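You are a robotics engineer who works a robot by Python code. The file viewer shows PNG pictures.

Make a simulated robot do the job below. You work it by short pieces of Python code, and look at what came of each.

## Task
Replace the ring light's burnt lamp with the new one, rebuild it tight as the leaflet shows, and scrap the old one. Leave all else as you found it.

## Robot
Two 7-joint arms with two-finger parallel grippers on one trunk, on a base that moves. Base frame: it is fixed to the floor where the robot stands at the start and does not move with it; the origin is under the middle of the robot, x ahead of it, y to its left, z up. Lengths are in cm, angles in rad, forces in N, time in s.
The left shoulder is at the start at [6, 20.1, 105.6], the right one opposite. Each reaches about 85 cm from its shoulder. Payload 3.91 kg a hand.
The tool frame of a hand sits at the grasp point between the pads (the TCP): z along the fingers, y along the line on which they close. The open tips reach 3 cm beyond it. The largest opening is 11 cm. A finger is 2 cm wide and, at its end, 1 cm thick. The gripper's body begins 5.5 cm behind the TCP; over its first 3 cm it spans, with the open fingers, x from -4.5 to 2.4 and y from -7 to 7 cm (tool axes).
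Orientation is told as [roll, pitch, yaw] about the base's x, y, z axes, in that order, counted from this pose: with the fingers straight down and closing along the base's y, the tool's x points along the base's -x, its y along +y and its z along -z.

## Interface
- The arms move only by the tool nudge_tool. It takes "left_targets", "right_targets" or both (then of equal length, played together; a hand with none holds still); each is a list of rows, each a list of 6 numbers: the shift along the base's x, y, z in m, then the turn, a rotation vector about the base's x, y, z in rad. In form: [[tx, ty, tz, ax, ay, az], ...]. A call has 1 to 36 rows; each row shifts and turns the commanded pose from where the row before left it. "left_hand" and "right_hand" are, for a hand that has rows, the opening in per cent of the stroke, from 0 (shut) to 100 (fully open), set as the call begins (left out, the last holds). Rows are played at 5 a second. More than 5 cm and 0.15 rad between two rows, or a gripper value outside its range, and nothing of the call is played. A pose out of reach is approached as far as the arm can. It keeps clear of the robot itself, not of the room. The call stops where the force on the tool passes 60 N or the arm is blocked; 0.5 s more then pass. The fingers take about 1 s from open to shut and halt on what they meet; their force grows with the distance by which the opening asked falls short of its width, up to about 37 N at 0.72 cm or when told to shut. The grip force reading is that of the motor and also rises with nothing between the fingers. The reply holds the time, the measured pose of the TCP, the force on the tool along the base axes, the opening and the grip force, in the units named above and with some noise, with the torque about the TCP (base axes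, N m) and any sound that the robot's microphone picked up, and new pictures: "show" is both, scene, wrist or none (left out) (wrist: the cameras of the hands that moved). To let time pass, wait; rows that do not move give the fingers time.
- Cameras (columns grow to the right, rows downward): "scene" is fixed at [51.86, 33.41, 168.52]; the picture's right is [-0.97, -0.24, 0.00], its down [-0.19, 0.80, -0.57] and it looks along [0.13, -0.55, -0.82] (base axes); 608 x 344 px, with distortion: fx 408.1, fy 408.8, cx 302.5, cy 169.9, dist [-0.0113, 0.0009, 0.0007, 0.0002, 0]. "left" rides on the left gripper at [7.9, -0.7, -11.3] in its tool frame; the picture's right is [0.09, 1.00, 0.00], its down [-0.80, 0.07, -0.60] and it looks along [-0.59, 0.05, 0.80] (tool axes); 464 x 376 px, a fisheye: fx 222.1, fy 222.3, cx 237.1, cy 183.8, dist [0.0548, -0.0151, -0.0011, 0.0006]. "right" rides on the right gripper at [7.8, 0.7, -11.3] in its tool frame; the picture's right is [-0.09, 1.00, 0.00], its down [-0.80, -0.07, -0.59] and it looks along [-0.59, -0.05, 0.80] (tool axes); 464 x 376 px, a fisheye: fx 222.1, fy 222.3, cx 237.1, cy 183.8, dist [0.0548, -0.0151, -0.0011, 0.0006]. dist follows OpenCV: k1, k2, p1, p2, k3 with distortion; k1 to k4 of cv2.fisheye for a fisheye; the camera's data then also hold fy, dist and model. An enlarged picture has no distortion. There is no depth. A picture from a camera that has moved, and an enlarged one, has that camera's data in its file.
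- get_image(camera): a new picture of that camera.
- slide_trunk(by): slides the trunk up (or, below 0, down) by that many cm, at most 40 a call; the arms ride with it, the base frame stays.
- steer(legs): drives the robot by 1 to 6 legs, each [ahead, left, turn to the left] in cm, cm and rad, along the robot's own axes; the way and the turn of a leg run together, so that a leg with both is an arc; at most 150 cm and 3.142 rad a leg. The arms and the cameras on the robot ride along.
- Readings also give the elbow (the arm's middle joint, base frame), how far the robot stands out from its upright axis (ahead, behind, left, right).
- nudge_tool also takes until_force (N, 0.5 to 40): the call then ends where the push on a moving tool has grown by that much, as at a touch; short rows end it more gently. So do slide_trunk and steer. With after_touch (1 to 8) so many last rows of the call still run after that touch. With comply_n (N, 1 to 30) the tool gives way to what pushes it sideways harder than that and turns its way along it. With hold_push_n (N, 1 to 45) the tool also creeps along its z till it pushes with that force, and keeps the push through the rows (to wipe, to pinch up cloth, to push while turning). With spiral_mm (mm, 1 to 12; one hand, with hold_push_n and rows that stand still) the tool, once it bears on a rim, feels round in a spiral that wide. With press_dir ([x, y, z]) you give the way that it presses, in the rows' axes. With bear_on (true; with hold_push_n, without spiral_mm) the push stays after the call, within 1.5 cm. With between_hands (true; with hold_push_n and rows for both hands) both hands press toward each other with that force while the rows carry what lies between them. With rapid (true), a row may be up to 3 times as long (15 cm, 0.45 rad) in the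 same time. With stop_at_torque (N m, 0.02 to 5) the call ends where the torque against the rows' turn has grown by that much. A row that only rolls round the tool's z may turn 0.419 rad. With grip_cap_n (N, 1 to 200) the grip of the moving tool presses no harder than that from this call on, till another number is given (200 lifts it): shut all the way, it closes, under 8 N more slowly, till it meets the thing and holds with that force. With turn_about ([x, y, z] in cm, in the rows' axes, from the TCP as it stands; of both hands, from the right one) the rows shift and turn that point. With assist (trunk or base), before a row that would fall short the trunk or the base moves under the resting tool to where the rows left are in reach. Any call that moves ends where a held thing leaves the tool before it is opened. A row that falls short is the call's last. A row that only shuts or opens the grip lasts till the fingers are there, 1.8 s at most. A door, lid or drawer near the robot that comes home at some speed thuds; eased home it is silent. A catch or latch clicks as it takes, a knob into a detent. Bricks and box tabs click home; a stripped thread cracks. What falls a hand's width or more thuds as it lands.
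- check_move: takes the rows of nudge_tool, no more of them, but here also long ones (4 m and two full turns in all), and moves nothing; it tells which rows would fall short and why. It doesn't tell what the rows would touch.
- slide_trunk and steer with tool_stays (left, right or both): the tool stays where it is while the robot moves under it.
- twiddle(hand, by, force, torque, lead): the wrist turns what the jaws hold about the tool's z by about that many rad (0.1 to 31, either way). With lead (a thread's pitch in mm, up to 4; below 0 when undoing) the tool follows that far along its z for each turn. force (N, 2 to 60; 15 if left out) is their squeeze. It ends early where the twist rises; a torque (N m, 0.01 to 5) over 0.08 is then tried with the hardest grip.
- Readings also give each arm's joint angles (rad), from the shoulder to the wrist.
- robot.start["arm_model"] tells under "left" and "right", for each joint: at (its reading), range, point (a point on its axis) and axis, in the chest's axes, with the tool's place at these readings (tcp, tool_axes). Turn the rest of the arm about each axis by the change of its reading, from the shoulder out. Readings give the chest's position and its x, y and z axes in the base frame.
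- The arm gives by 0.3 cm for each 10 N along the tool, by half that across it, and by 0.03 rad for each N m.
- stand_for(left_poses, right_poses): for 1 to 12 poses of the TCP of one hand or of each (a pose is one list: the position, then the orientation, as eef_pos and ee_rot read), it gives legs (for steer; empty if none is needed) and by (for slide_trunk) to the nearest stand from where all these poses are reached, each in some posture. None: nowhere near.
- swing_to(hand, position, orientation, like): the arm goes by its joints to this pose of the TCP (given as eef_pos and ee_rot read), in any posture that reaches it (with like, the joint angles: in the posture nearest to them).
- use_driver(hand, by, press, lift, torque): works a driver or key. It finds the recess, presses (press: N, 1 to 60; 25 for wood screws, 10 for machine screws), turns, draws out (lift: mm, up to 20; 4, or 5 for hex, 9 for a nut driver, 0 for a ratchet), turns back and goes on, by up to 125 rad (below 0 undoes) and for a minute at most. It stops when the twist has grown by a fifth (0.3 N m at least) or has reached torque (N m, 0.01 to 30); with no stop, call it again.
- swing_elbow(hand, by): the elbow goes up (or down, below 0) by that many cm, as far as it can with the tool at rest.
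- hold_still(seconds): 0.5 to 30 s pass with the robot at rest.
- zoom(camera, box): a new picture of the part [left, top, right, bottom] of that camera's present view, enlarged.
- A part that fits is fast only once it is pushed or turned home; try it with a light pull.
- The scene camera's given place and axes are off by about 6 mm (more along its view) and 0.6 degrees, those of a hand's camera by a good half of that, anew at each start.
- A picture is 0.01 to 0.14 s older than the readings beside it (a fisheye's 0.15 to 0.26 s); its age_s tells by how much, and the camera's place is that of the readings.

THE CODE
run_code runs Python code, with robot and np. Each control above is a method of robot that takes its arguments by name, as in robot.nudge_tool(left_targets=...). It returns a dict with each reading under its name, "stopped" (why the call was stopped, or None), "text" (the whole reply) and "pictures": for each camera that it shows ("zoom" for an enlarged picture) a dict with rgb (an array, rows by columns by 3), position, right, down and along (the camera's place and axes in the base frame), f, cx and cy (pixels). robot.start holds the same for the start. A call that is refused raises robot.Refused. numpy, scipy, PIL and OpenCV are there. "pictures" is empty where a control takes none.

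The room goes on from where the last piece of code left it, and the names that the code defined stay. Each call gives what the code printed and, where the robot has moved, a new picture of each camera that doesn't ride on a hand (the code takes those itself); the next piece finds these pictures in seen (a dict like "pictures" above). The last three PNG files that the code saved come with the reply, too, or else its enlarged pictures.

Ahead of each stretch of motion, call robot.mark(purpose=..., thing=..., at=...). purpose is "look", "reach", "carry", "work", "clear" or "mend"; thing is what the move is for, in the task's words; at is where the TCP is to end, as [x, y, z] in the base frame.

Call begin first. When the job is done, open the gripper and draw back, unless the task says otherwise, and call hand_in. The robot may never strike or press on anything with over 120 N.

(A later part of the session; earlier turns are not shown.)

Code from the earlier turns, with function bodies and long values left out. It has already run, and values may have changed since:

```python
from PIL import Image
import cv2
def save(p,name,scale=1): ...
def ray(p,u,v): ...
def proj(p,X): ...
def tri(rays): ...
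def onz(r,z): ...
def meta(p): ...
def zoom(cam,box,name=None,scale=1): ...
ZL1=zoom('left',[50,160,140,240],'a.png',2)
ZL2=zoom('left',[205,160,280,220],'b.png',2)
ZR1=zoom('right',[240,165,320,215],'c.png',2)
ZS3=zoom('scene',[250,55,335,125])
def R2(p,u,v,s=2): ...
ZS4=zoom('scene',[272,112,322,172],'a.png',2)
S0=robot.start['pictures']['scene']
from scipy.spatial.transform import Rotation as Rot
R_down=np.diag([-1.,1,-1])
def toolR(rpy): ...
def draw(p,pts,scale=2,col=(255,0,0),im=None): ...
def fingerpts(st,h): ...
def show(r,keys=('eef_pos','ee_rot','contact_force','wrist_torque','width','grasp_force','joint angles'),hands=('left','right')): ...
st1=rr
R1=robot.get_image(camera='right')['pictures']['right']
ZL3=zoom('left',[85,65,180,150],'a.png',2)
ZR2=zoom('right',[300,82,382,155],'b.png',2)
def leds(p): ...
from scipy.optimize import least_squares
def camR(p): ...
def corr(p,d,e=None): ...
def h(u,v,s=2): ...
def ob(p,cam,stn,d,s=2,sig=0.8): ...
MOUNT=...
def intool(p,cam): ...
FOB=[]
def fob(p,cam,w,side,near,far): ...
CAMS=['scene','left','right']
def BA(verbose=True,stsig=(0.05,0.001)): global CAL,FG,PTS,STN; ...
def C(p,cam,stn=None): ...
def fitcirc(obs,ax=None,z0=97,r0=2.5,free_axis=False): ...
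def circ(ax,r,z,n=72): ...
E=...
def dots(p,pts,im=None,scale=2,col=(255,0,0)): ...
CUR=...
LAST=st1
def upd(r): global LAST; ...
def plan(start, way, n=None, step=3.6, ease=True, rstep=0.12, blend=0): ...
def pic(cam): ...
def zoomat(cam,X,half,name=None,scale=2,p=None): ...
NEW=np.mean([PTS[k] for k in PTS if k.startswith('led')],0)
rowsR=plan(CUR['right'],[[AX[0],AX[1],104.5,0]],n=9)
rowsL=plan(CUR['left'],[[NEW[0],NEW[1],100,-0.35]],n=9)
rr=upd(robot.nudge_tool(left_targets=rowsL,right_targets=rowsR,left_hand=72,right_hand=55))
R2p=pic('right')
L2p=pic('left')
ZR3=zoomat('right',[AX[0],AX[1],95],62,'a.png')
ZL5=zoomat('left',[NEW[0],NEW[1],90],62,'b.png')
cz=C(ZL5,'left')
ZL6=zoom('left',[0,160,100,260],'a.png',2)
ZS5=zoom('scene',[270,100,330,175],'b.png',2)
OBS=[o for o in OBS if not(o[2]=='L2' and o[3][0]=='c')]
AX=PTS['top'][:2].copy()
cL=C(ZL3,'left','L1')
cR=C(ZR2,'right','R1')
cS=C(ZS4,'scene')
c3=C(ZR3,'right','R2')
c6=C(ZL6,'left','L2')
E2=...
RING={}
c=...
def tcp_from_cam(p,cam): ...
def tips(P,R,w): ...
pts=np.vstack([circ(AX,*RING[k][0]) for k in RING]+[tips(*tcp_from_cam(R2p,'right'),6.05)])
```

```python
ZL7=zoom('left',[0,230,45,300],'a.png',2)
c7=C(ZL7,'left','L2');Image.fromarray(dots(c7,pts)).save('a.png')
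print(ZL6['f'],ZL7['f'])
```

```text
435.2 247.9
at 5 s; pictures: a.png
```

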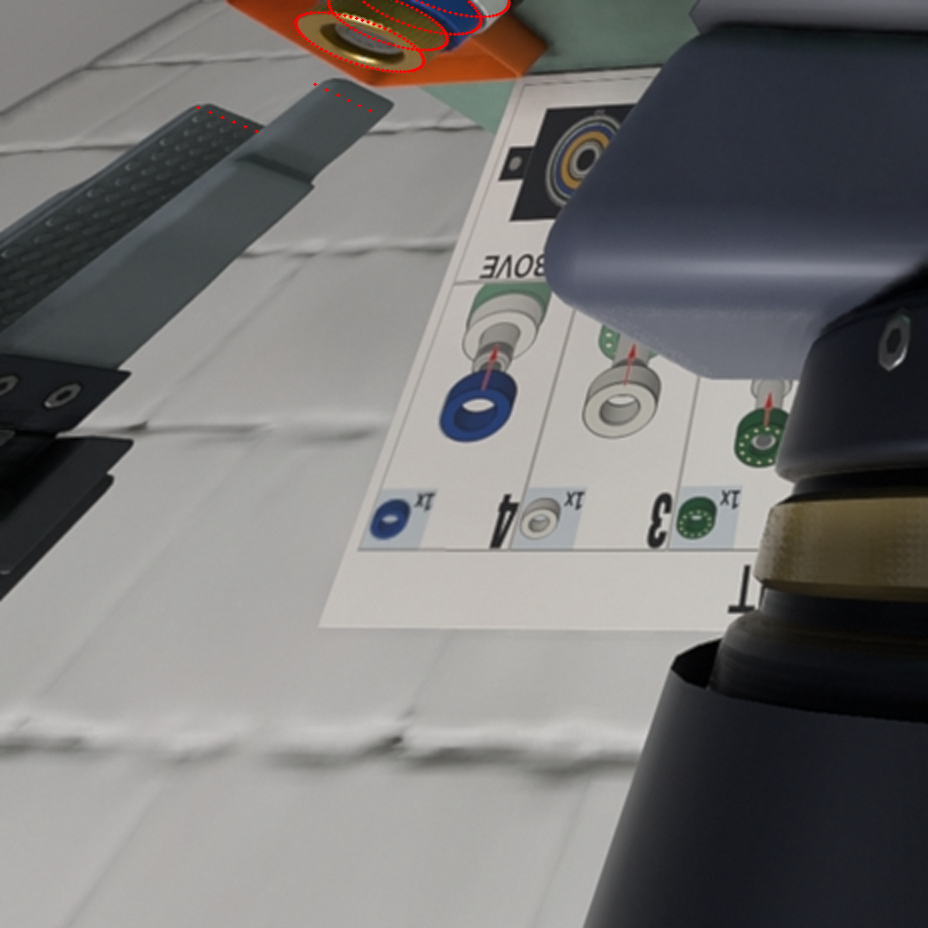

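```python
WOB=[]
def BA(verbose=True,stsig=(0.05,0.001)):
    global CAL,PTS,STN,FG
    names=sorted({o[3] for o in OBS});stns=sorted({o[2] for o in OBS}-{'S'})
    X0=[PTS[n] if n in PTS else tri([ray(o[0],*o[4]) for o in OBS if o[3]==n])[0] for n in names]
    x0=np.concatenate([CAL[c] for c in CAMS]+[FG,np.zeros(6*len(stns)),np.ravel(X0)])
    def unpack(x):
        cal={c:x[6*i:6*i+6] for i,c in enumerate(CAMS)};fg=x[18:21]
        se={s:x[21+6*i:27+6*i] for i,s in enumerate(stns)};P=x[21+6*len(stns):].reshape(-1,3)
        return cal,fg,se,dict(zip(names,P))
    def res(x,parts=False):
        cal,fg,se,P=unpack(x);r=[];cache={}
        for p,cam,stn,n,uv,sig in OBS:
            if id(p) not in cache: cache[id(p)]=corr(p,cal[cam],se.get(stn))
            r.append((proj(cache[id(p)],P[n])[0]-uv)/sig)
        for p,cam,w,side,sx,uv in FOB:
            r.append((proj(corr(p,cal[cam]),[sx*fg[0],side*(w/2+fg[2]),fg[1]])[0]-uv)/2.0)
        for p,cam,stn,(P0,Rt),w,side,sx,uv,sig in WOB:
            r.append((proj(corr(p,cal[cam],se.get(stn)),P0+Rt@[sx*fg[0],side*(w/2+fg[2]),fg[1]])[0]-uv)/sig)
        if parts: return r
        for c in CAMS:
            k=1 if c=='scene' else .6
            r.append(cal[c]/np.array([.5*k]*3+[.008*k]*3))
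        r.append((fg-[1,3,0])/[.1,.1,.1])
        for s in stns: r.append(se[s]/np.array([stsig[0]]*3+[stsig[1]]*3))
        return np.concatenate(r)
    sol=least_squares(res,x0,x_scale='jac',loss='soft_l1',f_scale=2)
    CAL,FG,STN,PTS=unpack(sol.x)
    cov=np.linalg.inv(sol.jac.T@sol.jac);sd=unpack(np.sqrt(np.diag(cov)))
    if verbose:
        for c in CAMS: print(c,CAL[c][:3],np.round(CAL[c][3:],4).tolist())
        print('finger',FG,'cost',sol.cost,len(sol.fun))
        for n in names:
            if not n.startswith(('led','c')): print(n,PTS[n],sd[3][n])
        print('new',np.mean([PTS[k] for k in PTS if k.startswith('led')],0))
        rr_=res(sol.x,True)
        print('big',[(o[2],o[3],np.round(e,1).tolist()) for o,e in zip(OBS,rr_) if np.abs(e).max()>2],'fing',np.round(rr_[len(OBS):],1).tolist())
WOB.append((ZL6,'left','L2',tcp_from_cam(R2p,'right'),6.05,-1,1,np.array(h(35,710)),2.0))
BA()
def refit():
    global AX,cL,cR,cS,c3,c6
    AX=PTS['top'][:2].copy()
    cL=C(ZL3,'left','L1');cR=C(ZR2,'right','R1');cS=C(ZS4,'scene');c3=C(ZR3,'right','R2');c6=C(ZL6,'left','L2')
    for k,(a,b,c) in E.items():
        RING[k]=fitcirc([R2(cL,*u) for u in a]+[R2(cR,*u) for u in b]+[R2(cS,*u) for u in c]+[R2(c3,*u) for u in E2[k][0]]+[R2(c6,*u) for u in E2[k][1]]);print(k,RING[k])
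refit()
```

```text
scene [ 0.43  0.83 -0.21] [0.0038, 0.0016, 0.0016]
left [-0.3  -0.02 -0.4 ] [0.004, -0.0036, 0.0038]
right [ 0.25  0.22 -0.03] [0.0016, 0.0066, -0.0022]
finger [0.96 3.04 0.1 ] cost 34.60769246404873 239
pA [ 61.8  -27.97  88.81] [0.06 0.06 0.11]
pB [ 63.38 -18.2   88.78] [0.06 0.05 0.12]
pC [ 71.19 -19.46  88.69] [0.06 0.06 0.13]
sF [ 65.48 -29.85  88.66] [0.06 0.06 0.12]
sN [ 67.5  -17.61  88.57] [0.06 0.06 0.12]
top [ 66.48 -23.71  98.69] [0.05 0.05 0.11]
new [63.93  8.37 89.97]
big [('S', 'pC', [0.7, -2.8])] fing [[-0.2, 0.2], [0.0, -0.5], [-0.1, -0.1], [0.3, 0.2], [0.4, 0.1], [0.1, 0.0], [-0.0, -0.1], [-0.5, -0.6], [0.1, 0.1], [0.0, -0.5], [-0.0, 0.1], [0.8, 1.2], [-0.3, 0.1], [-0.1, -0.2], [-0.3, 0.4], [-0.8, -0.1]]
nut top (array([ 2.11, 98.92]), np.float64(0.10914063725221146))
nut bot (array([ 2.07, 97.85]), np.float64(0.053530745067518204))
blue bot (array([ 2.45, 96.71]), np.float64(0.08261733321800513))
white bot (array([ 2.67, 95.51]), np.float64(0.053954358915407674))
lamp bot (array([ 2.89, 94.15]), np.float64(0.037601333956315486))
at 5 s; pictures: none, as the robot has not moved
```

```python
def best(hh,p=None):
    # mean of the reading and of the pose given with the hand camera's picture
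    p=p or pic(hh);P,Rt=tcp_from_cam(p,hh)
    e=Rot.from_matrix(Rt@R_down.T).as_euler('xyz')
    de=np.angle(np.exp(1j*(CUR[hh][3:]-e)))
    return np.r_[(P*0.6+CUR[hh][:3]*0.4),e+0.4*de]
b=best('right');print(b)
tgt=[66.5,-23.71,101.1,0]
robot.mark(purpose='reach',thing='brass nut of the ring light',at=tgt[:3])
rr=upd(robot.nudge_tool(right_targets=plan(b,[tgt],n=4)));show(rr,hands=('right',))
R3p=pic('right');print(tcp_from_cam(R3p,'right')[0])
ZR4=zoomat('right',[AX[0],AX[1],96],66)
ZL8=zoom('left',[0,195,70,265]);ZS6=zoom('scene',[270,100,330,175])
pts=np.vstack([circ(AX,*RING[k][0],n=36) for k in ('nut top','nut bot')]+[tips(*tcp_from_cam(R3p,'right'),6.05)])
Image.fromarray(dots(C(ZR4,'right'),pts)).save('a.png');Image.fromarray(dots(C(ZL8,'left','L2'),pts)).save('b.png');Image.fromarray(dots(C(ZS6,'scene'),pts)).save('c.png')
```

```text
[ 66.73 -23.63 104.56   0.    -0.     0.  ]
t 6.2 stopped: None
right {'eef_pos': [66.43, -23.73, 101.17], 'ee_rot': [0.002, 0.0, 0.002], 'contact_force': [0.4, -0.3, 1.4], 'wrist_torque': [-0.01, 0.03, 0.0], 'width': 6.05, 'grasp_force': 0.0, 'joint angles': [0.188, 0.604, 0.726, 1.658, -0.731, 1.286, 0.791]}
["right joints allow a turn about the tool's z of: [2.443, -4.014]"]
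[ 66.28 -23.69 101.17]
at 6 s; pictures: scene, a.png, b.png, c.png
```

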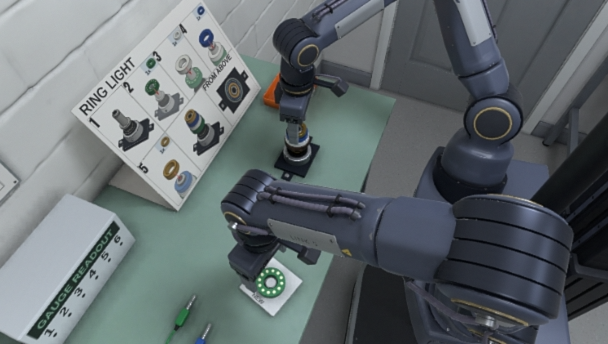

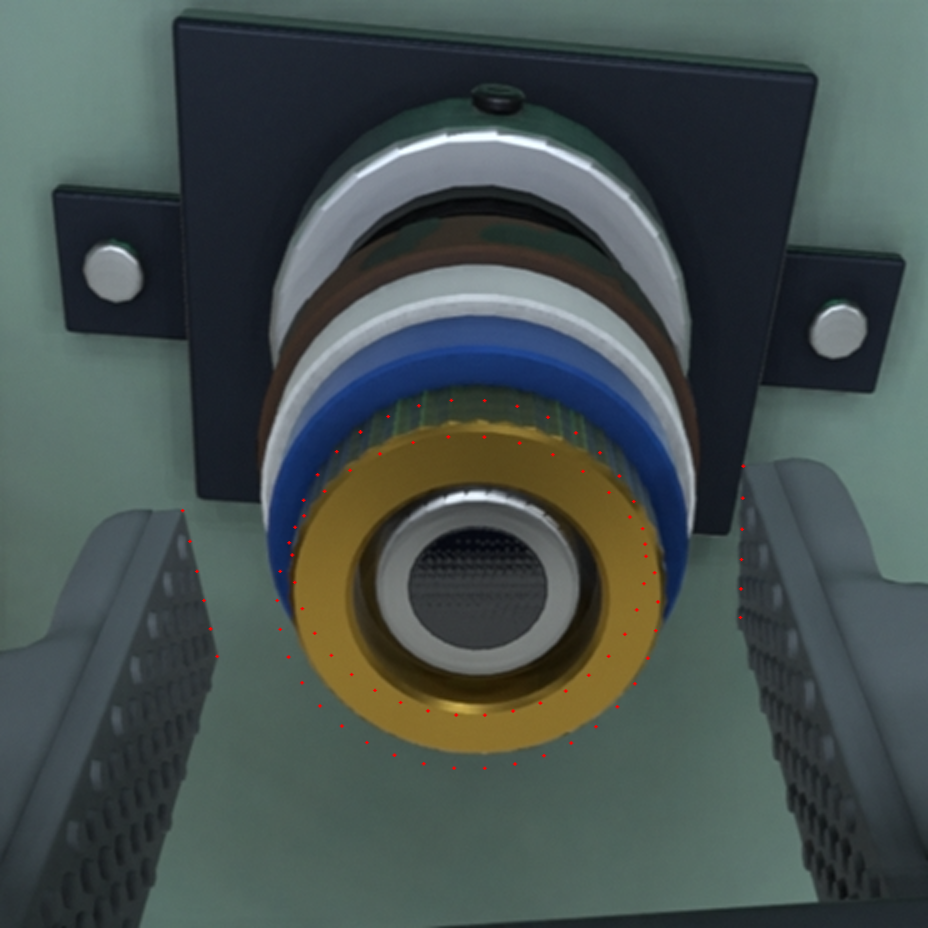

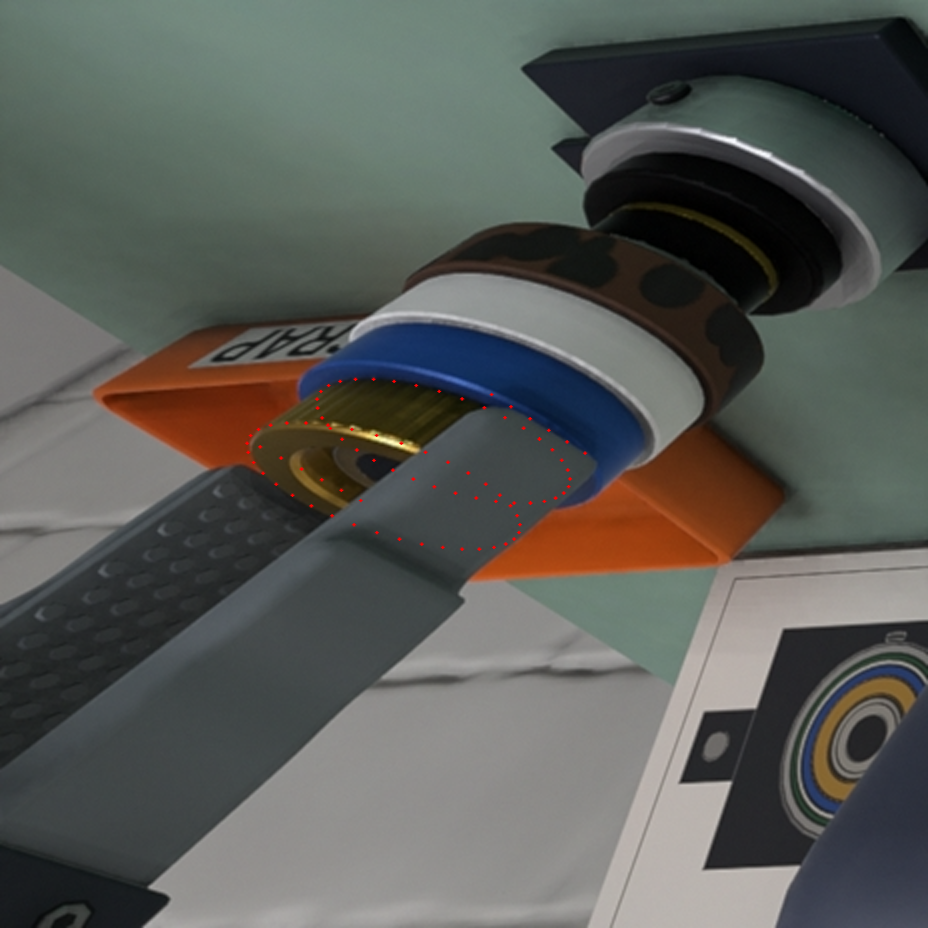

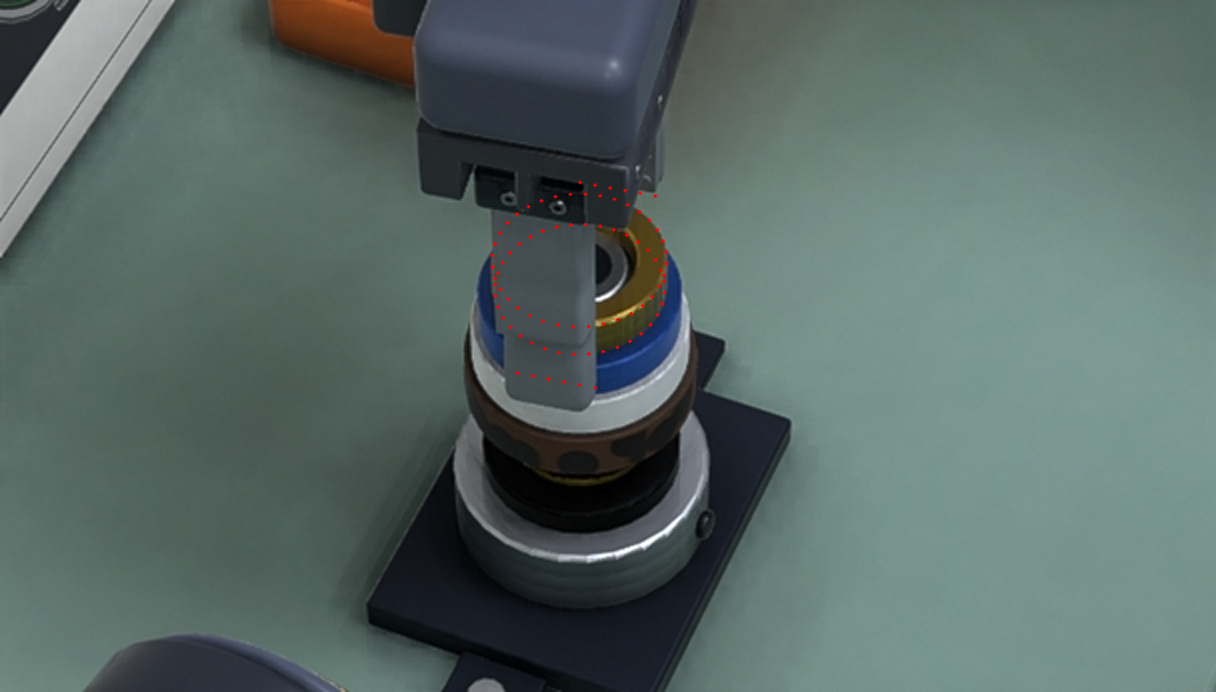

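```python
ob(ZR4,'right','R3',{'sF':(114,273),'sN':(838,331),'top':(478,587),'pA':(174,21),'pB':(818,76),'pC':(727,535)})
fob(ZR4,'right',6.05,-1,(183,510),(217,657));fob(ZR4,'right',6.05,1,(742,466),(740,617))
def vis_tcp(p,cam,stn):
    P,Rt=tcp_from_cam(p,cam);e=STN[stn];Re=Rot.from_rotvec(e[3:]).as_matrix()
    return p['position']+e[:3]+Re@(P-p['position']),Re@Rt
WOB[:]=[(ZL6,'left','L2',(np.array([66.73,-23.64,104.55]),tcp_from_cam(R2p,'right')[1]),6.05,-1,1,np.array(h(35,710)),2.0)]
BA(stsig=(0.08,0.001));refit()
for s_ in STN: print(s_,STN[s_][:3])
print(vis_tcp(ZR4,'right','R3')[0],vis_tcp(ZR3,'right','R2')[0])
```

```text
scene [ 0.5   0.86 -0.1 ] [0.004, 0.0011, 0.0022]
left [-0.3  -0.02 -0.39] [0.0037, -0.0036, 0.0043]
right [ 0.24  0.24 -0.05] [0.0028, 0.0072, -0.0018]
finger [0.96 3.04 0.1 ] cost 36.570785081061246 265
pA [ 61.77 -27.94  88.81] [0.06 0.06 0.12]
pB [ 63.35 -18.18  88.79] [0.06 0.06 0.12]
pC [ 71.16 -19.45  88.69] [0.07 0.07 0.13]
sF [ 65.44 -29.82  88.66] [0.06 0.07 0.12]
sN [ 67.47 -17.58  88.57] [0.06 0.06 0.13]
top [ 66.44 -23.68  98.68] [0.05 0.05 0.11]
new [63.89  8.37 90.02]
big [('S', 'pC', [0.6, -2.9])] fing [[0.0, 0.2], [0.2, -0.4], [-0.3, -0.2], [0.1, 0.1], [0.3, 0.2], [0.0, 0.2], [0.1, -0.1], [-0.3, -0.6], [0.1, 0.1], [0.1, -0.5], [-0.0, 0.0], [0.7, 1.2], [-0.4, 0.1], [-0.0, -0.2], [-0.2, 0.4], [-0.2, 0.0], [-0.0, -0.2], [0.2, -0.1], [-0.0, -0.0], [-0.6, 0.2]]
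nut top (array([ 2.11, 98.92]), np.float64(0.10803380909026972))
nut bot (array([ 2.07, 97.84]), np.float64(0.061590248001776704))
blue bot (array([ 2.44, 96.71]), np.float64(0.08034929670268642))
white bot (array([ 2.67, 95.51]), np.float64(0.06136137056040791))
lamp bot (array([ 2.88, 94.15]), np.float64(0.03838125287931016))
L0 [ 0.03 -0.01  0.01]
L1 [-0.1   0.1   0.05]
L2 [ 0.01 -0.04 -0.  ]
R0 [ 0.04 -0.05  0.02]
R1 [-0.1   0.06 -0.03]
R2 [ 0.02 -0.01 -0.09]
R3 [ 0.05 -0.08  0.18]
[ 66.32 -23.77 101.34] [ 66.75 -23.67 104.46]
at 6 s; pictures: none, as the robot has not moved
```

```python
def blob(p,uv,rad=22,thr=None,dark=False):
    g=p['rgb'].astype(float).mean(2);yy,xx=np.mgrid[:g.shape[0],:g.shape[1]];m=(xx-uv[0])**2+(yy-uv[1])**2<rad**2
    t=thr or (g[m].max()*0.5+g[m].min()*0.5);mm=m&((g<t) if dark else (g>t));return np.array([xx[mm].mean(),yy[mm].mean()])
Zn=zoomat('right',[AX[0],AX[1],96],66,'a.png')
print(meta(Zn),meta(ZR4))
for p in (ZR4,Zn):
    print([ (blob(p,proj(C(p,'right','R3'),PTS[k])[0])-[p['cx'],p['cy']])/p['f']*1000 for k in('sF','sN')])
```

```text
{'position': array([ 58.44, -22.98, 112.46]), 'right': array([0.09, 1.  , 0.  ]), 'down': array([ 0.8 , -0.07,  0.59]), 'along': array([ 0.59, -0.05, -0.8 ]), 'f': 707.0, 'cx': 250.7, 'cy': 385.6, 'age_s': 0.158} {'position': array([ 58.44, -22.98, 112.46]), 'right': array([0.09, 1.  , 0.  ]), 'down': array([ 0.8 , -0.07,  0.59]), 'along': array([ 0.59, -0.05, -0.8 ]), 'f': 707.0, 'cx': 250.7, 'cy': 385.6, 'age_s': 0.158}
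[array([-275.15, -353.21]), array([ 238.03, -312.3 ])]
[array([-275.04, -353.27]), array([ 238.03, -312.3 ])]
at 6 s; pictures: a.png
```

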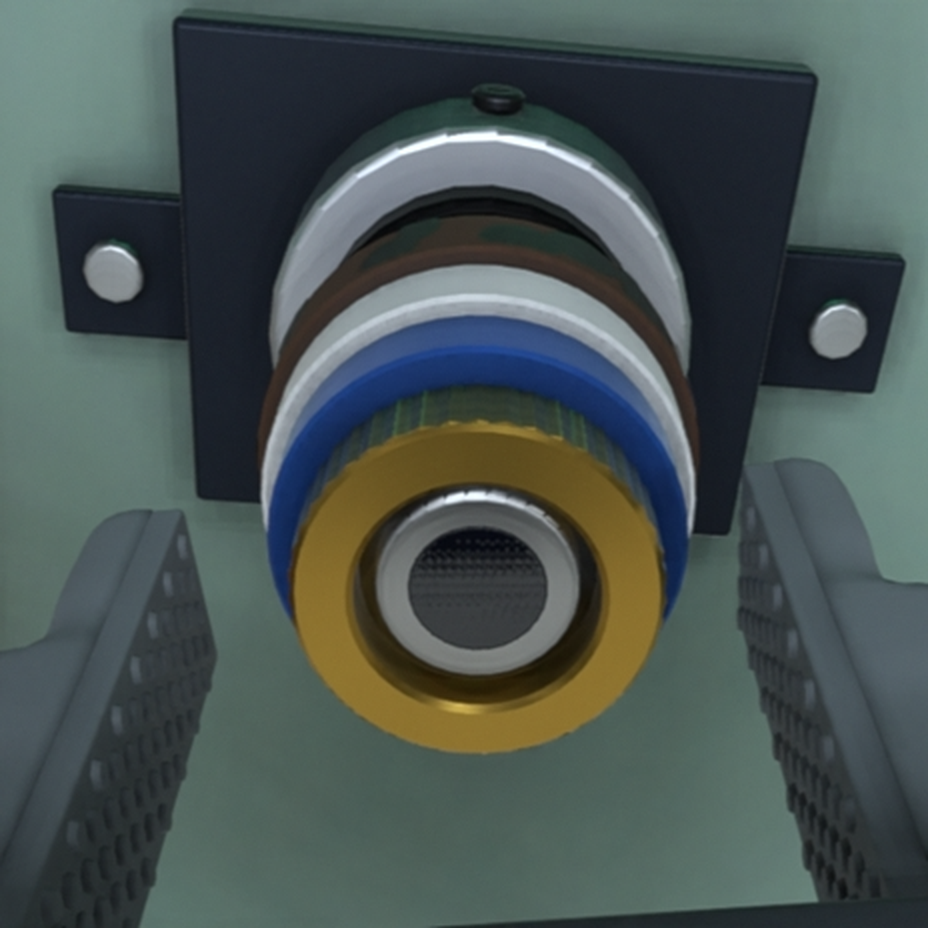

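```python
rr=upd(robot.hold_still(seconds=0.5));show(rr)
Zn=zoomat('right',[AX[0],AX[1],96],66,'a.png')
print(tcp_from_cam(Zn,'right')[0])
for p in (ZR4,Zn):
    print([ (blob(p,proj(C(p,'right'),PTS[k])[0])-[p['cx'],p['cy']])/p['f']*1000 for k in('sF','sN')])
ZL5b=zoomat('left',[NEW[0],NEW[1],90],62);print(tcp_from_cam(ZL5b,'left')[0])
for p in (ZL5,ZL5b): print((np.mean(leds(p),0)-[p['cx'],p['cy']])/p['f']*1000)
```

```text
t 6.7 stopped: None
left {'eef_pos': [64.22, 8.41, 100.07], 'ee_rot': [-0.002, 0.006, -0.346], 'contact_force': [0.7, 1.1, -0.6], 'wrist_torque': [-0.02, 0.02, 0.0], 'width': 7.92, 'grasp_force': 0.1, 'joint angles': [-0.175, 0.375, -0.052, 1.777, -0.377, 1.07, -0.03]}
right {'eef_pos': [66.43, -23.73, 101.21], 'ee_rot': [0.002, 0.0, 0.002], 'contact_force': [-0.9, -0.5, 0.9], 'wrist_torque': [0.0, -0.01, 0.01], 'width': 6.05, 'grasp_force': 0.0, 'joint angles': [0.188, 0.602, 0.726, 1.658, -0.731, 1.288, 0.789]}
[ 66.28 -23.69 101.2 ]
[array([-275.15, -353.21]), array([ 238.03, -312.3 ])]
[array([-278.72, -350.5 ]), array([ 238.51, -309.36])]
[ 64.23   8.43 100.02]
[  10.54 -291.45]
[  11.61 -292.31]
at 7 s; pictures: scene, a.png
```

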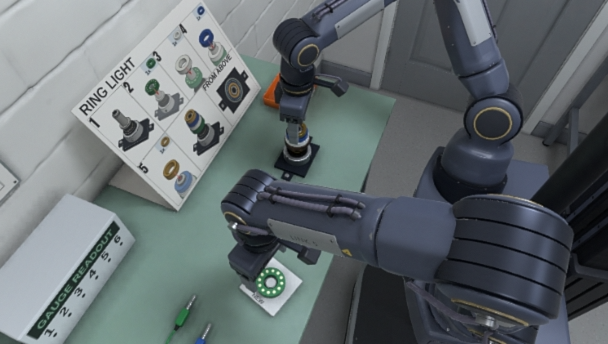

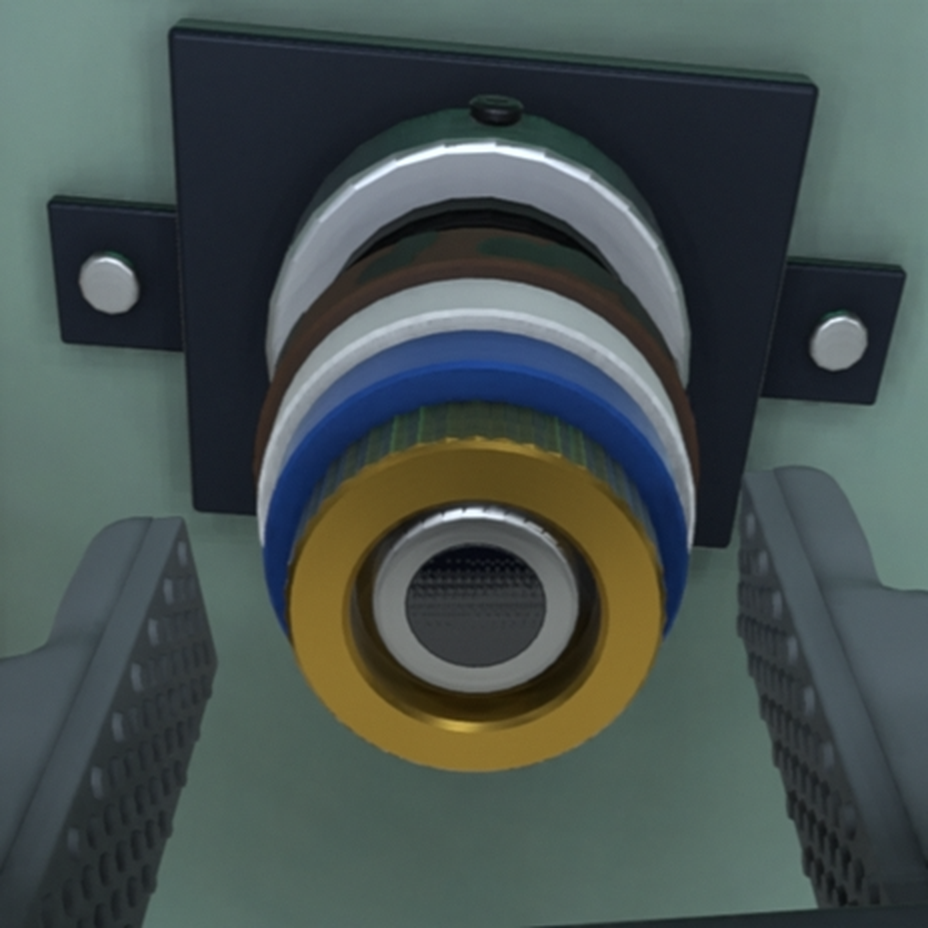

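```python
ob(Zn,'right','R4',{'sF':(109,284),'sN':(838,342),'top':(475.5,604),'pA':(169,31),'pB':(819,86),'pC':(727,547)})
SIG={'L1':0.2,'R1':0.2,'R2':0.15,'R3':0.2}
import inspect
def BA2():
    global CAL,PTS,STN,FG
    names=sorted({o[3] for o in OBS});stns=sorted({o[2] for o in OBS}-{'S'})
    X0=[PTS[n] if n in PTS else tri([ray(o[0],*o[4]) for o in OBS if o[3]==n])[0] for n in names]
    x0=np.concatenate([CAL[c] for c in CAMS]+[FG,np.zeros(6*len(stns)),np.ravel(X0)])
    def unpack(x):
        cal={c:x[6*i:6*i+6] for i,c in enumerate(CAMS)};fg=x[18:21]
        se={s:x[21+6*i:27+6*i] for i,s in enumerate(stns)};P=x[21+6*len(stns):].reshape(-1,3)
        return cal,fg,se,dict(zip(names,P))
    def res(x,parts=False):
        cal,fg,se,P=unpack(x);r=[];cache={}
        for p,cam,stn,n,uv,sig in OBS:
            if id(p) not in cache: cache[id(p)]=corr(p,cal[cam],se.get(stn))
            r.append((proj(cache[id(p)],P[n])[0]-uv)/sig)
        for p,cam,w,side,sx,uv in FOB:
            r.append((proj(corr(p,cal[cam]),[sx*fg[0],side*(w/2+fg[2]),fg[1]])[0]-uv)/2.0)
        for p,cam,stn,(P0,Rt),w,side,sx,uv,sig in WOB:
            r.append((proj(corr(p,cal[cam],se.get(stn)),P0+Rt@[sx*fg[0],side*(w/2+fg[2]),fg[1]])[0]-uv)/sig)
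        if parts: return r
        for c in CAMS:
            k=1 if c=='scene' else .6
            r.append(cal[c]/np.array([.5*k]*3+[.008*k]*3))
        r.append((fg-[1,3,0])/[.1,.05,.1])
        for s in stns: r.append(se[s]/np.array([SIG.get(s,0.05)]*3+[0.001]*3))
        return np.concatenate(r)
    sol=least_squares(res,x0,x_scale='jac',loss='soft_l1',f_scale=2)
    CAL,FG,STN,PTS=unpack(sol.x)
    cov=np.linalg.inv(sol.jac.T@sol.jac);sd=unpack(np.sqrt(np.diag(cov)))
    for c in CAMS: print(c,CAL[c][:3],np.round(CAL[c][3:],4).tolist())
    print('finger',FG,'cost',sol.cost,len(sol.fun));print({s:np.round(STN[s][:3],2).tolist() for s in stns})
    for n in names:
        if not n.startswith(('led','c')): print(n,PTS[n],sd[3][n])
    print('new',np.mean([PTS[k] for k in PTS if k.startswith('led')],0))
    rr_=res(sol.x,True)
    print('big',[(o[2],o[3],np.round(e,1).tolist()) for o,e in zip(OBS,rr_) if np.abs(e).max()>2],'wob',np.round(rr_[len(OBS)+len(FOB):],1).tolist())
BA2();refit();print(vis_tcp(Zn,'right','R4')[0])
```

```text
scene [ 0.6   0.97 -0.05] [0.0052, -0.0, 0.0031]
left [-0.28 -0.04 -0.36] [0.0019, -0.0045, 0.0039]
right [ 0.23  0.22 -0.01] [0.0012, 0.0076, -0.0012]
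finger [0.96 3.01 0.08] cost 31.640618458974615 283
{'L0': [0.0, 0.01, 0.0], 'L1': [-0.17, 0.16, 0.09], 'L2': [-0.01, -0.02, 0.01], 'R0': [0.01, -0.01, 0.01], 'R1': [-0.16, 0.14, -0.06], 'R2': [-0.02, 0.02, -0.05], 'R3': [0.0, -0.05, 0.26], 'R4': [0.01, -0.01, -0.01]}
pA [ 61.77 -27.9   88.87] [0.05 0.05 0.08]
pB [ 63.35 -18.14  88.85] [0.05 0.05 0.09]
pC [ 71.15 -19.42  88.76] [0.06 0.06 0.09]
sF [ 65.43 -29.77  88.73] [0.06 0.06 0.09]
sN [ 67.47 -17.55  88.64] [0.06 0.05 0.09]
top [ 66.42 -23.64  98.72] [0.05 0.04 0.08]
new [63.89  8.38 90.07]
big [('S', 'pC', [0.6, -2.9])] wob [[-0.3, 0.1]]
nut top (array([ 2.1 , 98.97]), np.float64(0.11587174549858048))
nut bot (array([ 2.07, 97.9 ]), np.float64(0.07012428350851696))
blue bot (array([ 2.44, 96.76]), np.float64(0.0804218932517986))
white bot (array([ 2.66, 95.56]), np.float64(0.0726230274461992))
lamp bot (array([ 2.88, 94.2 ]), np.float64(0.04394745670126543))
[ 66.29 -23.7  101.19]
at 7 s; pictures: none, as the robot has not moved
```

```python
robot.mark(purpose='work',thing='brass nut of the ring light',at=[66.42,-23.64,101.3])
rr=upd(robot.nudge_tool(right_targets=[[0.0012,0.0005,-0.0008,0,0,0]],right_hand=45));show(rr,hands=('right',))
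rr=upd(robot.twiddle(hand='right',by=-6.28,force=25,torque=1.5,lead=-2));show(rr,hands=('right',))
print({k:v for k,v in rr.items() if not k.startswith(('left','right','text'))})
Z=zoomat('right',[AX[0],AX[1],96],66,'a.png');print(tcp_from_cam(Z,'right')[0])
ZL9=zoom('left',[0,195,70,265],'b.png',2)
```

```text
t 7.5 stopped: None
right {'eef_pos': [66.46, -23.81, 101.0], 'ee_rot': [0.002, 0.003, -0.008], 'contact_force': [0.1, -0.8, -0.5], 'wrist_torque': [0.0, 0.01, -0.01], 'width': 4.96, 'grasp_force': 0.1, 'joint angles': [0.187, 0.607, 0.723, 1.655, -0.731, 1.286, 0.796]}
["right joints allow a turn about the tool's z of: [2.443, -4.014]"]
t 31.4 stopped: None
right {'eef_pos': [66.53, -23.56, 101.18], 'ee_rot': [-0.005, 0.003, 3.14], 'contact_force': [-0.2, 0.4, 0.5], 'wrist_torque': [0.01, 0.02, 0.0], 'width': 6.22, 'grasp_force': 0.1, 'joint angles': [0.347, 0.723, 1.004, 1.653, -0.895, 1.405, -2.234]}
['fingers rolled: -6.283', 'strokes: 3']
{'stopped': None, 'time': 31.4, 'trunk travel left (down, up)': [-50.0, 9.0], 'robot x, y, heading': [19.82, -12.23, 0.007], 'stands out': [56.7, 28.7, 35.5, 43.9], 'chest position': [20.21, -12.2, 105.59], 'chest axes': [[1.0, 0.0043, -0.002], [-0.0043, 1.0, 0.0], [0.002, 0.0, 1.0]], 'fingers rolled': -6.283, 'strokes': 3, 'pictures': {}}
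[ 66.45 -23.6  101.27]
at 31 s; pictures: scene, a.png, b.png
```

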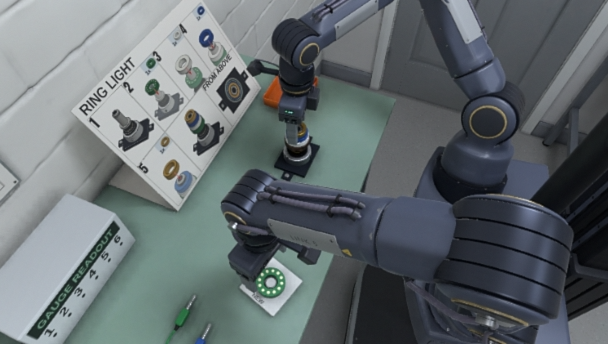

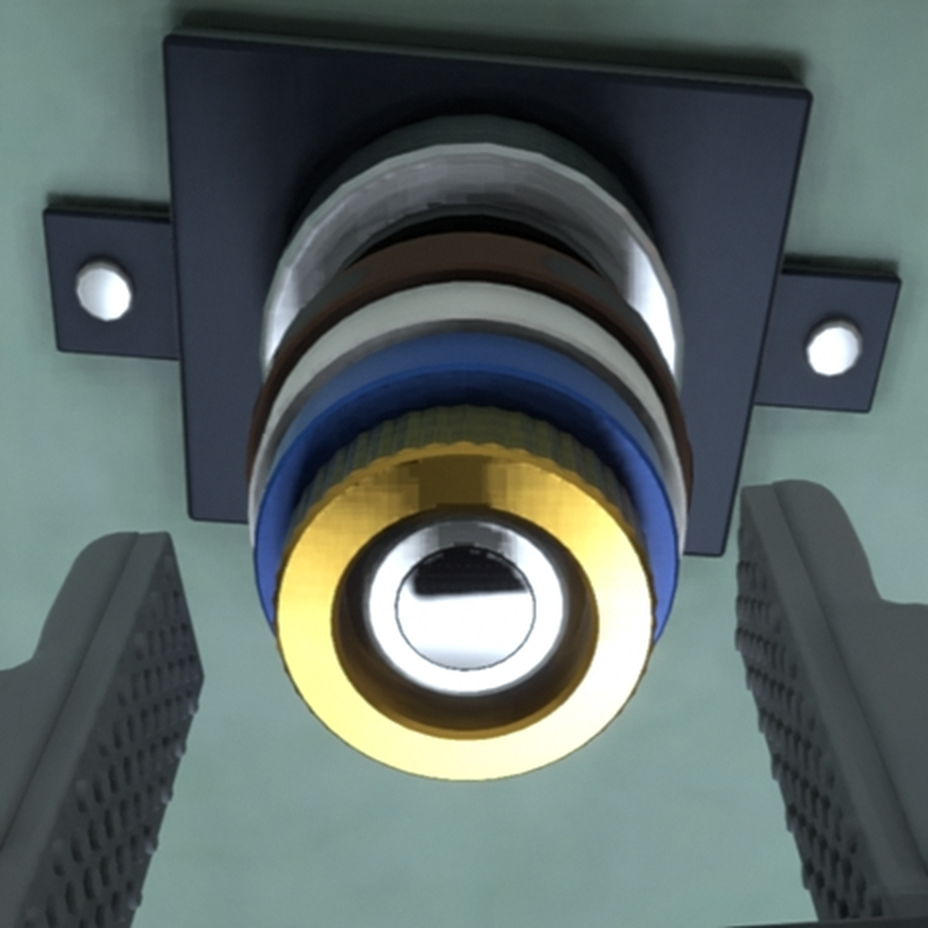

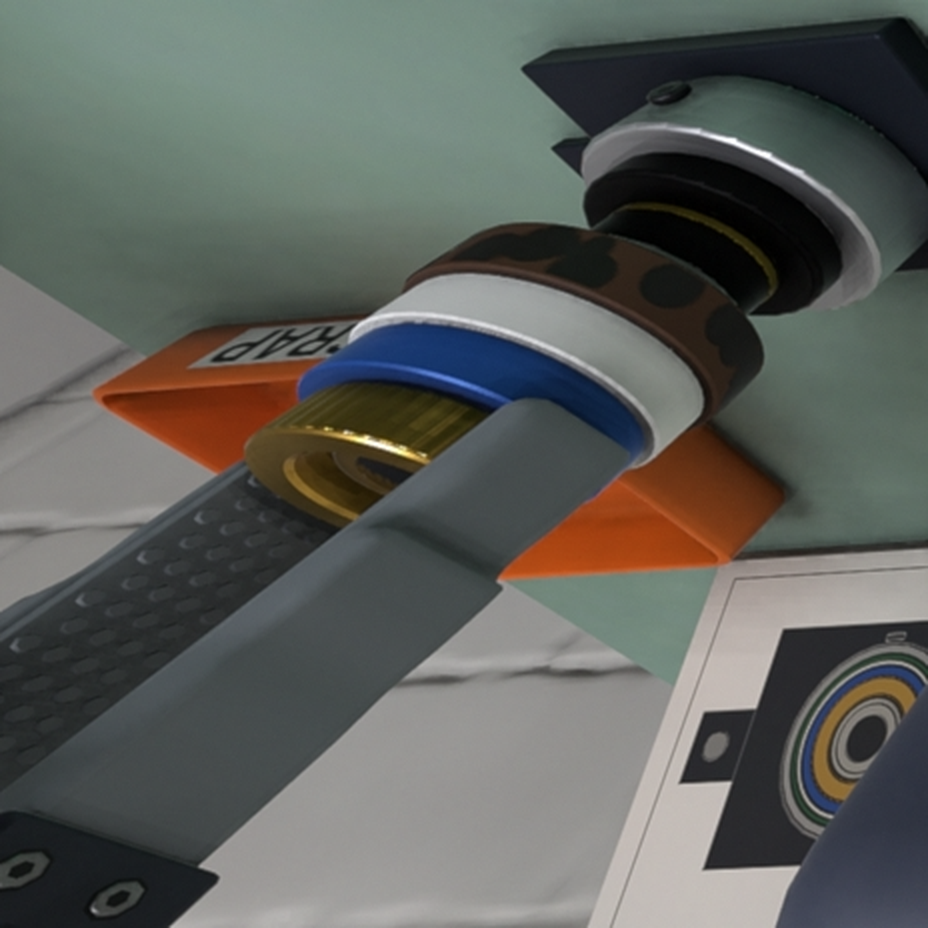

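```python
Zopp=Z
ob(Zopp,'right','R5',{'sN':(104,292),'sF':(834,349),'top':(466,608),'pC':(163,38),'pB':(189,520),'pA':(724,556)})
SIG['R5']=0.05
BA2();refit();print(vis_tcp(Zopp,'right','R5')[0])
c8=C(ZL8,'left','L2')
def edgefit(p,pc,ax,r,zs,angs):
    # z of a circular edge: strongest gradient
    g=cv2.GaussianBlur(p['rgb'].astype(np.float32),(0,0),0.8);out=[]
    from scipy.ndimage import map_coordinates
    for z in zs:
        X=np.stack([ax[0]+r*np.cos(angs),ax[1]+r*np.sin(angs),np.full(len(angs),z)],1);uv=proj(pc,X)
        out.append([map_coordinates(g[...,i],[uv[:,1],uv[:,0]],order=1).mean() for i in range(3)])
    return np.array(out)
zs=np.arange(97.2,99.6,0.02);angs=np.radians(np.linspace(140,175,15))
for p in (ZL8,ZL9):
    o=edgefit(p,c8,AX,2.1,zs,angs);print(zs[np.argmax(o[:,0])], zs[np.argmin(np.diff(o[:,2]))])
Image.fromarray(np.hstack([cv2.resize(p['rgb'][150:290,100:260],None,fx=5,fy=5,interpolation=cv2.INTER_CUBIC) for p in (ZL8,ZL9)])).save('a.png')
```

```text
scene [ 0.53  0.96 -0.01] [0.0049, 0.0007, 0.0026]
left [-0.29 -0.04 -0.36] [0.0018, -0.0042, 0.004]
right [ 0.19  0.23 -0.  ] [0.0019, 0.0096, -0.0]
finger [0.96 3.01 0.08] cost 34.247889606615715 301
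{'L0': [0.01, 0.01, -0.0], 'L1': [-0.17, 0.16, 0.08], 'L2': [-0.01, -0.01, 0.02], 'R0': [0.01, -0.03, 0.02], 'R1': [-0.16, 0.1, -0.08], 'R2': [-0.02, 0.03, -0.03], 'R3': [-0.0, -0.04, 0.29], 'R4': [0.0, -0.0, 0.01], 'R5': [-0.0, 0.01, -0.03]}
pA [ 61.77 -27.88  88.88] [0.03 0.04 0.08]
pB [ 63.34 -18.11  88.88] [0.03 0.03 0.08]
pC [ 71.13 -19.38  88.81] [0.04 0.04 0.08]
sF [ 65.44 -29.75  88.71] [0.04 0.04 0.08]
sN [ 67.46 -17.52  88.67] [0.04 0.03 0.08]
top [ 66.43 -23.63  98.71] [0.03 0.03 0.07]
new [63.89  8.38 90.09]
big [('S', 'pC', [0.7, -3.0])] wob [[-0.3, 0.1]]
nut top (array([ 2.11, 98.97]), np.float64(0.11588292870999783))
nut bot (array([ 2.07, 97.9 ]), np.float64(0.05064779452748569))
blue bot (array([ 2.45, 96.76]), np.float64(0.07383272775369498))
white bot (array([ 2.67, 95.56]), np.float64(0.0547744193058981))
lamp bot (array([ 2.89, 94.21]), np.float64(0.04895818432943333))
[ 66.45 -23.59 101.24]
98.99999999999964 97.63999999999992
99.09999999999962 97.65999999999991
at 31 s; pictures: a.png
```

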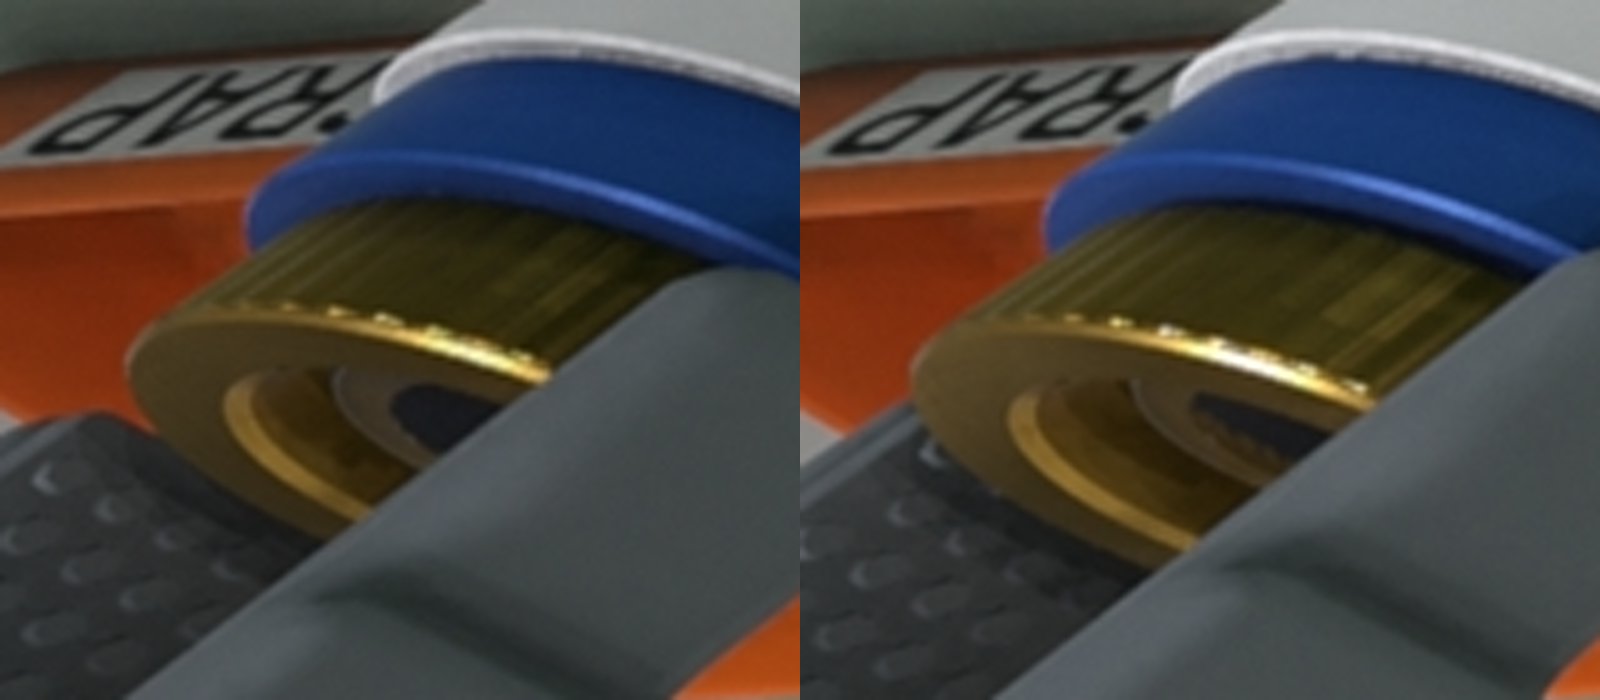

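```python
robot.mark(purpose='work',thing='brass nut of the ring light',at=[66.43,-23.63,101.8])
rr=upd(robot.twiddle(hand='right',by=-25,force=20,torque=1.5,lead=-1.3));show(rr,hands=('right',))
Z=zoomat('right',[AX[0],AX[1],96],66,'a.png');print(tcp_from_cam(Z,'right')[0])
ZL10=zoom('left',[0,195,70,265],'b.png',2)
```

```text
t 88.0 stopped: it has come off its thread and is still held
right {'eef_pos': [66.58, -23.55, 101.81], 'ee_rot': [0.008, -0.009, -2.616], 'contact_force': [0.7, -0.5, -0.7], 'wrist_torque': [-0.01, 0.0, 0.0], 'width': 4.09, 'grasp_force': 17.5, 'joint angles': [0.182, 0.609, 0.742, 1.635, -0.737, 1.323, -2.868]}
['fingers rolled: -13.09', 'strokes: 5', 'stopped: it has come off its thread and is still held']
[ 66.55 -23.49 101.79]
at 88 s; pictures: scene, a.png, b.png
```

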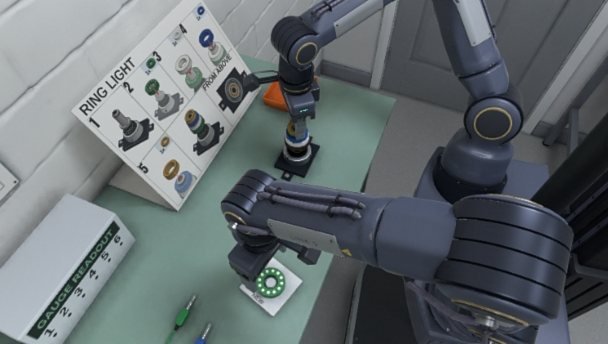

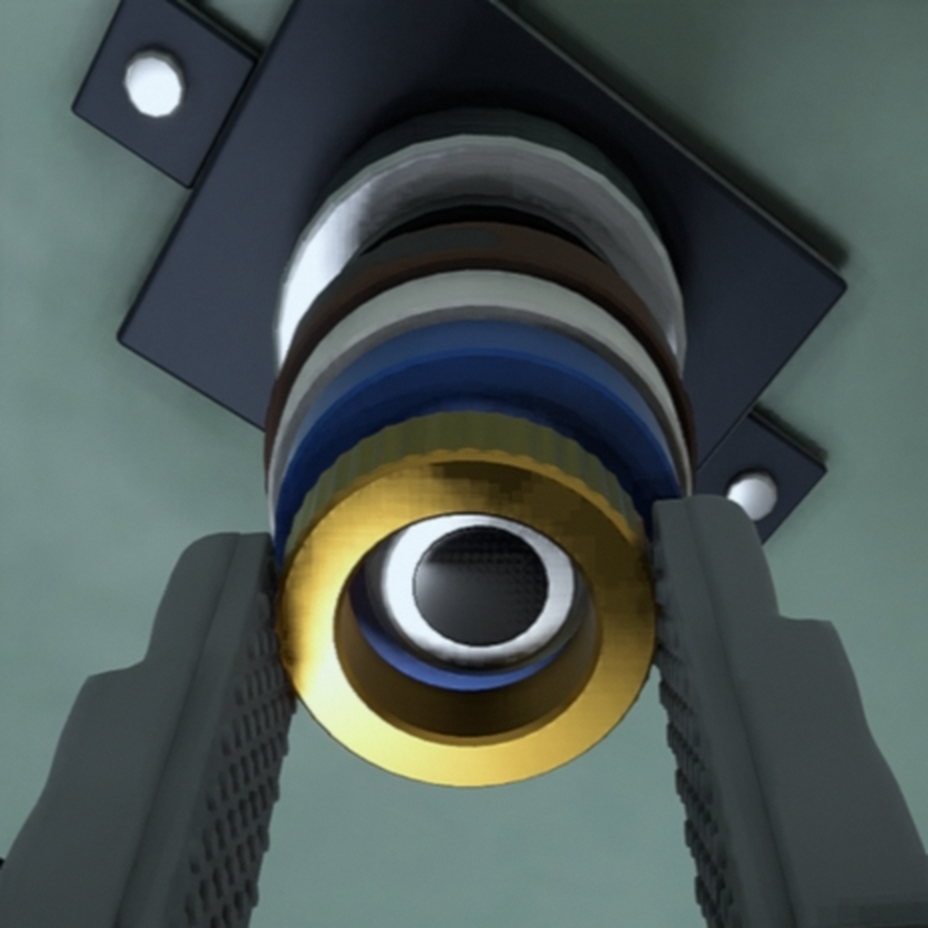

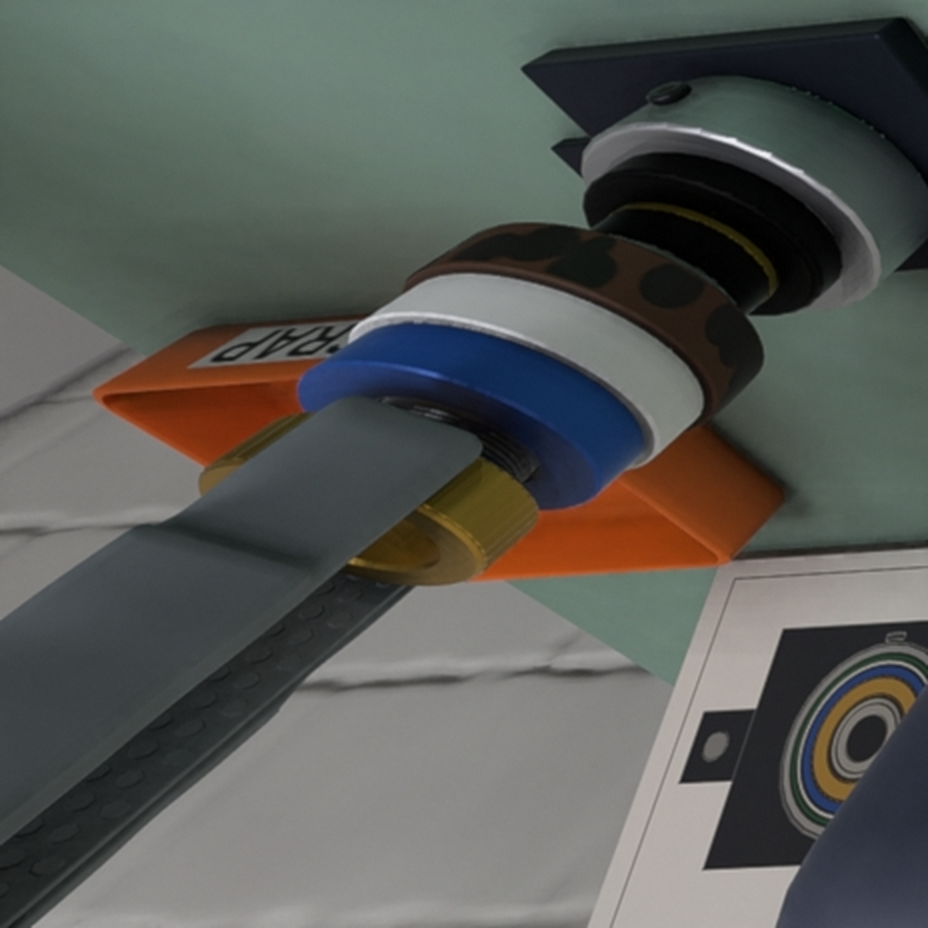

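```python
def ring_in_tool(p,cam,pix,r=None,z0=2.0,s=2):
    q=corr(intool(p,cam),CAL[cam]);rs=[R2(q,*u,s=s) for u in pix]
    def f(x): return [np.linalg.norm(onz(a,x[2])[:2]-x[:2])-(r or x[3]) for a in rs]
    so=least_squares(f,[0,0,z0]+([] if r else [2.5]));return so.x,round(float(np.abs(so.fun).max()),3)
print('nut top in tool',ring_in_tool(Z,'right',[(277,625),(657,610),(470,449),(468,786)],2.105))
print('earlier nut',ring_in_tool(Zn,'right',[(289,605),(665,605),(476,437),(478,771)],2.105), 'expected z',101.2-98.97)
# bench height from the plate's and card's lower edges
cR1=C(ZR1,'right','R0');cL1=C(ZL1,'left','L0');cL2=C(ZL2,'left','L0')
def zunder(pc,uv,X):
    zs=np.arange(87,89.5,0.01);P=np.c_[np.full(len(zs),X[0]),np.full(len(zs),X[1]),zs];return zs[np.argmin(np.linalg.norm(proj(pc,P)-h(*uv),axis=1))]
print(zunder(cR1,(230,373),PTS['pA']),zunder(cR1,(707,399),PTS['pB']),zunder(cL1,(397,231),PTS['pA']),zunder(c6,(724,215),PTS['pB']),zunder(c6,(863,399),PTS['pC']),zunder(cS,(344,641),PTS['pC']),zunder(cS,(871,408),PTS['pA']))
cS3=C(ZS3,'scene');cRR=C(R1,'right','R1')
for a,b in [((331,83),(412,352)),((557,146),(413,253)),((443,346),(553,260)),((206,268),(538,359))]:
    print('tray',tri([R2(cS3,*a,s=1.3),R2(cRR,*b)]))
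cS0=C(S0,'scene')
for uv in [(395,98),(297,343),(350,212),(320,76)]: print('edge',onz(ray(cS0,*uv),88.1))
```

```text
nut top in tool (array([-0.03, -0.01,  2.19]), 0.008)
earlier nut (array([-0.21,  0.08,  2.31]), 0.015) expected z 2.230000000000004
88.08000000000055 88.03000000000053 88.02000000000052 88.11000000000057 88.11000000000057 88.03000000000053 88.15000000000059
tray (array([ 77.5 , -51.18,  90.56]), [0.09, 0.09])
tray (array([ 66.88, -49.44,  90.65]), [0.22, 0.22])
tray (array([ 68.69, -36.81,  90.76]), [0.35, 0.35])
tray (array([ 79.16, -38.3 ,  91.27]), [0.22, 0.22])
edge [ 45.41 -49.42  88.1 ]
edge [56.2  17.78 88.1 ]
edge [ 51.36 -11.65  88.1 ]
edge [ 67.13 -53.16  88.1 ]
at 88 s; pictures: none, as the robot has not moved
```

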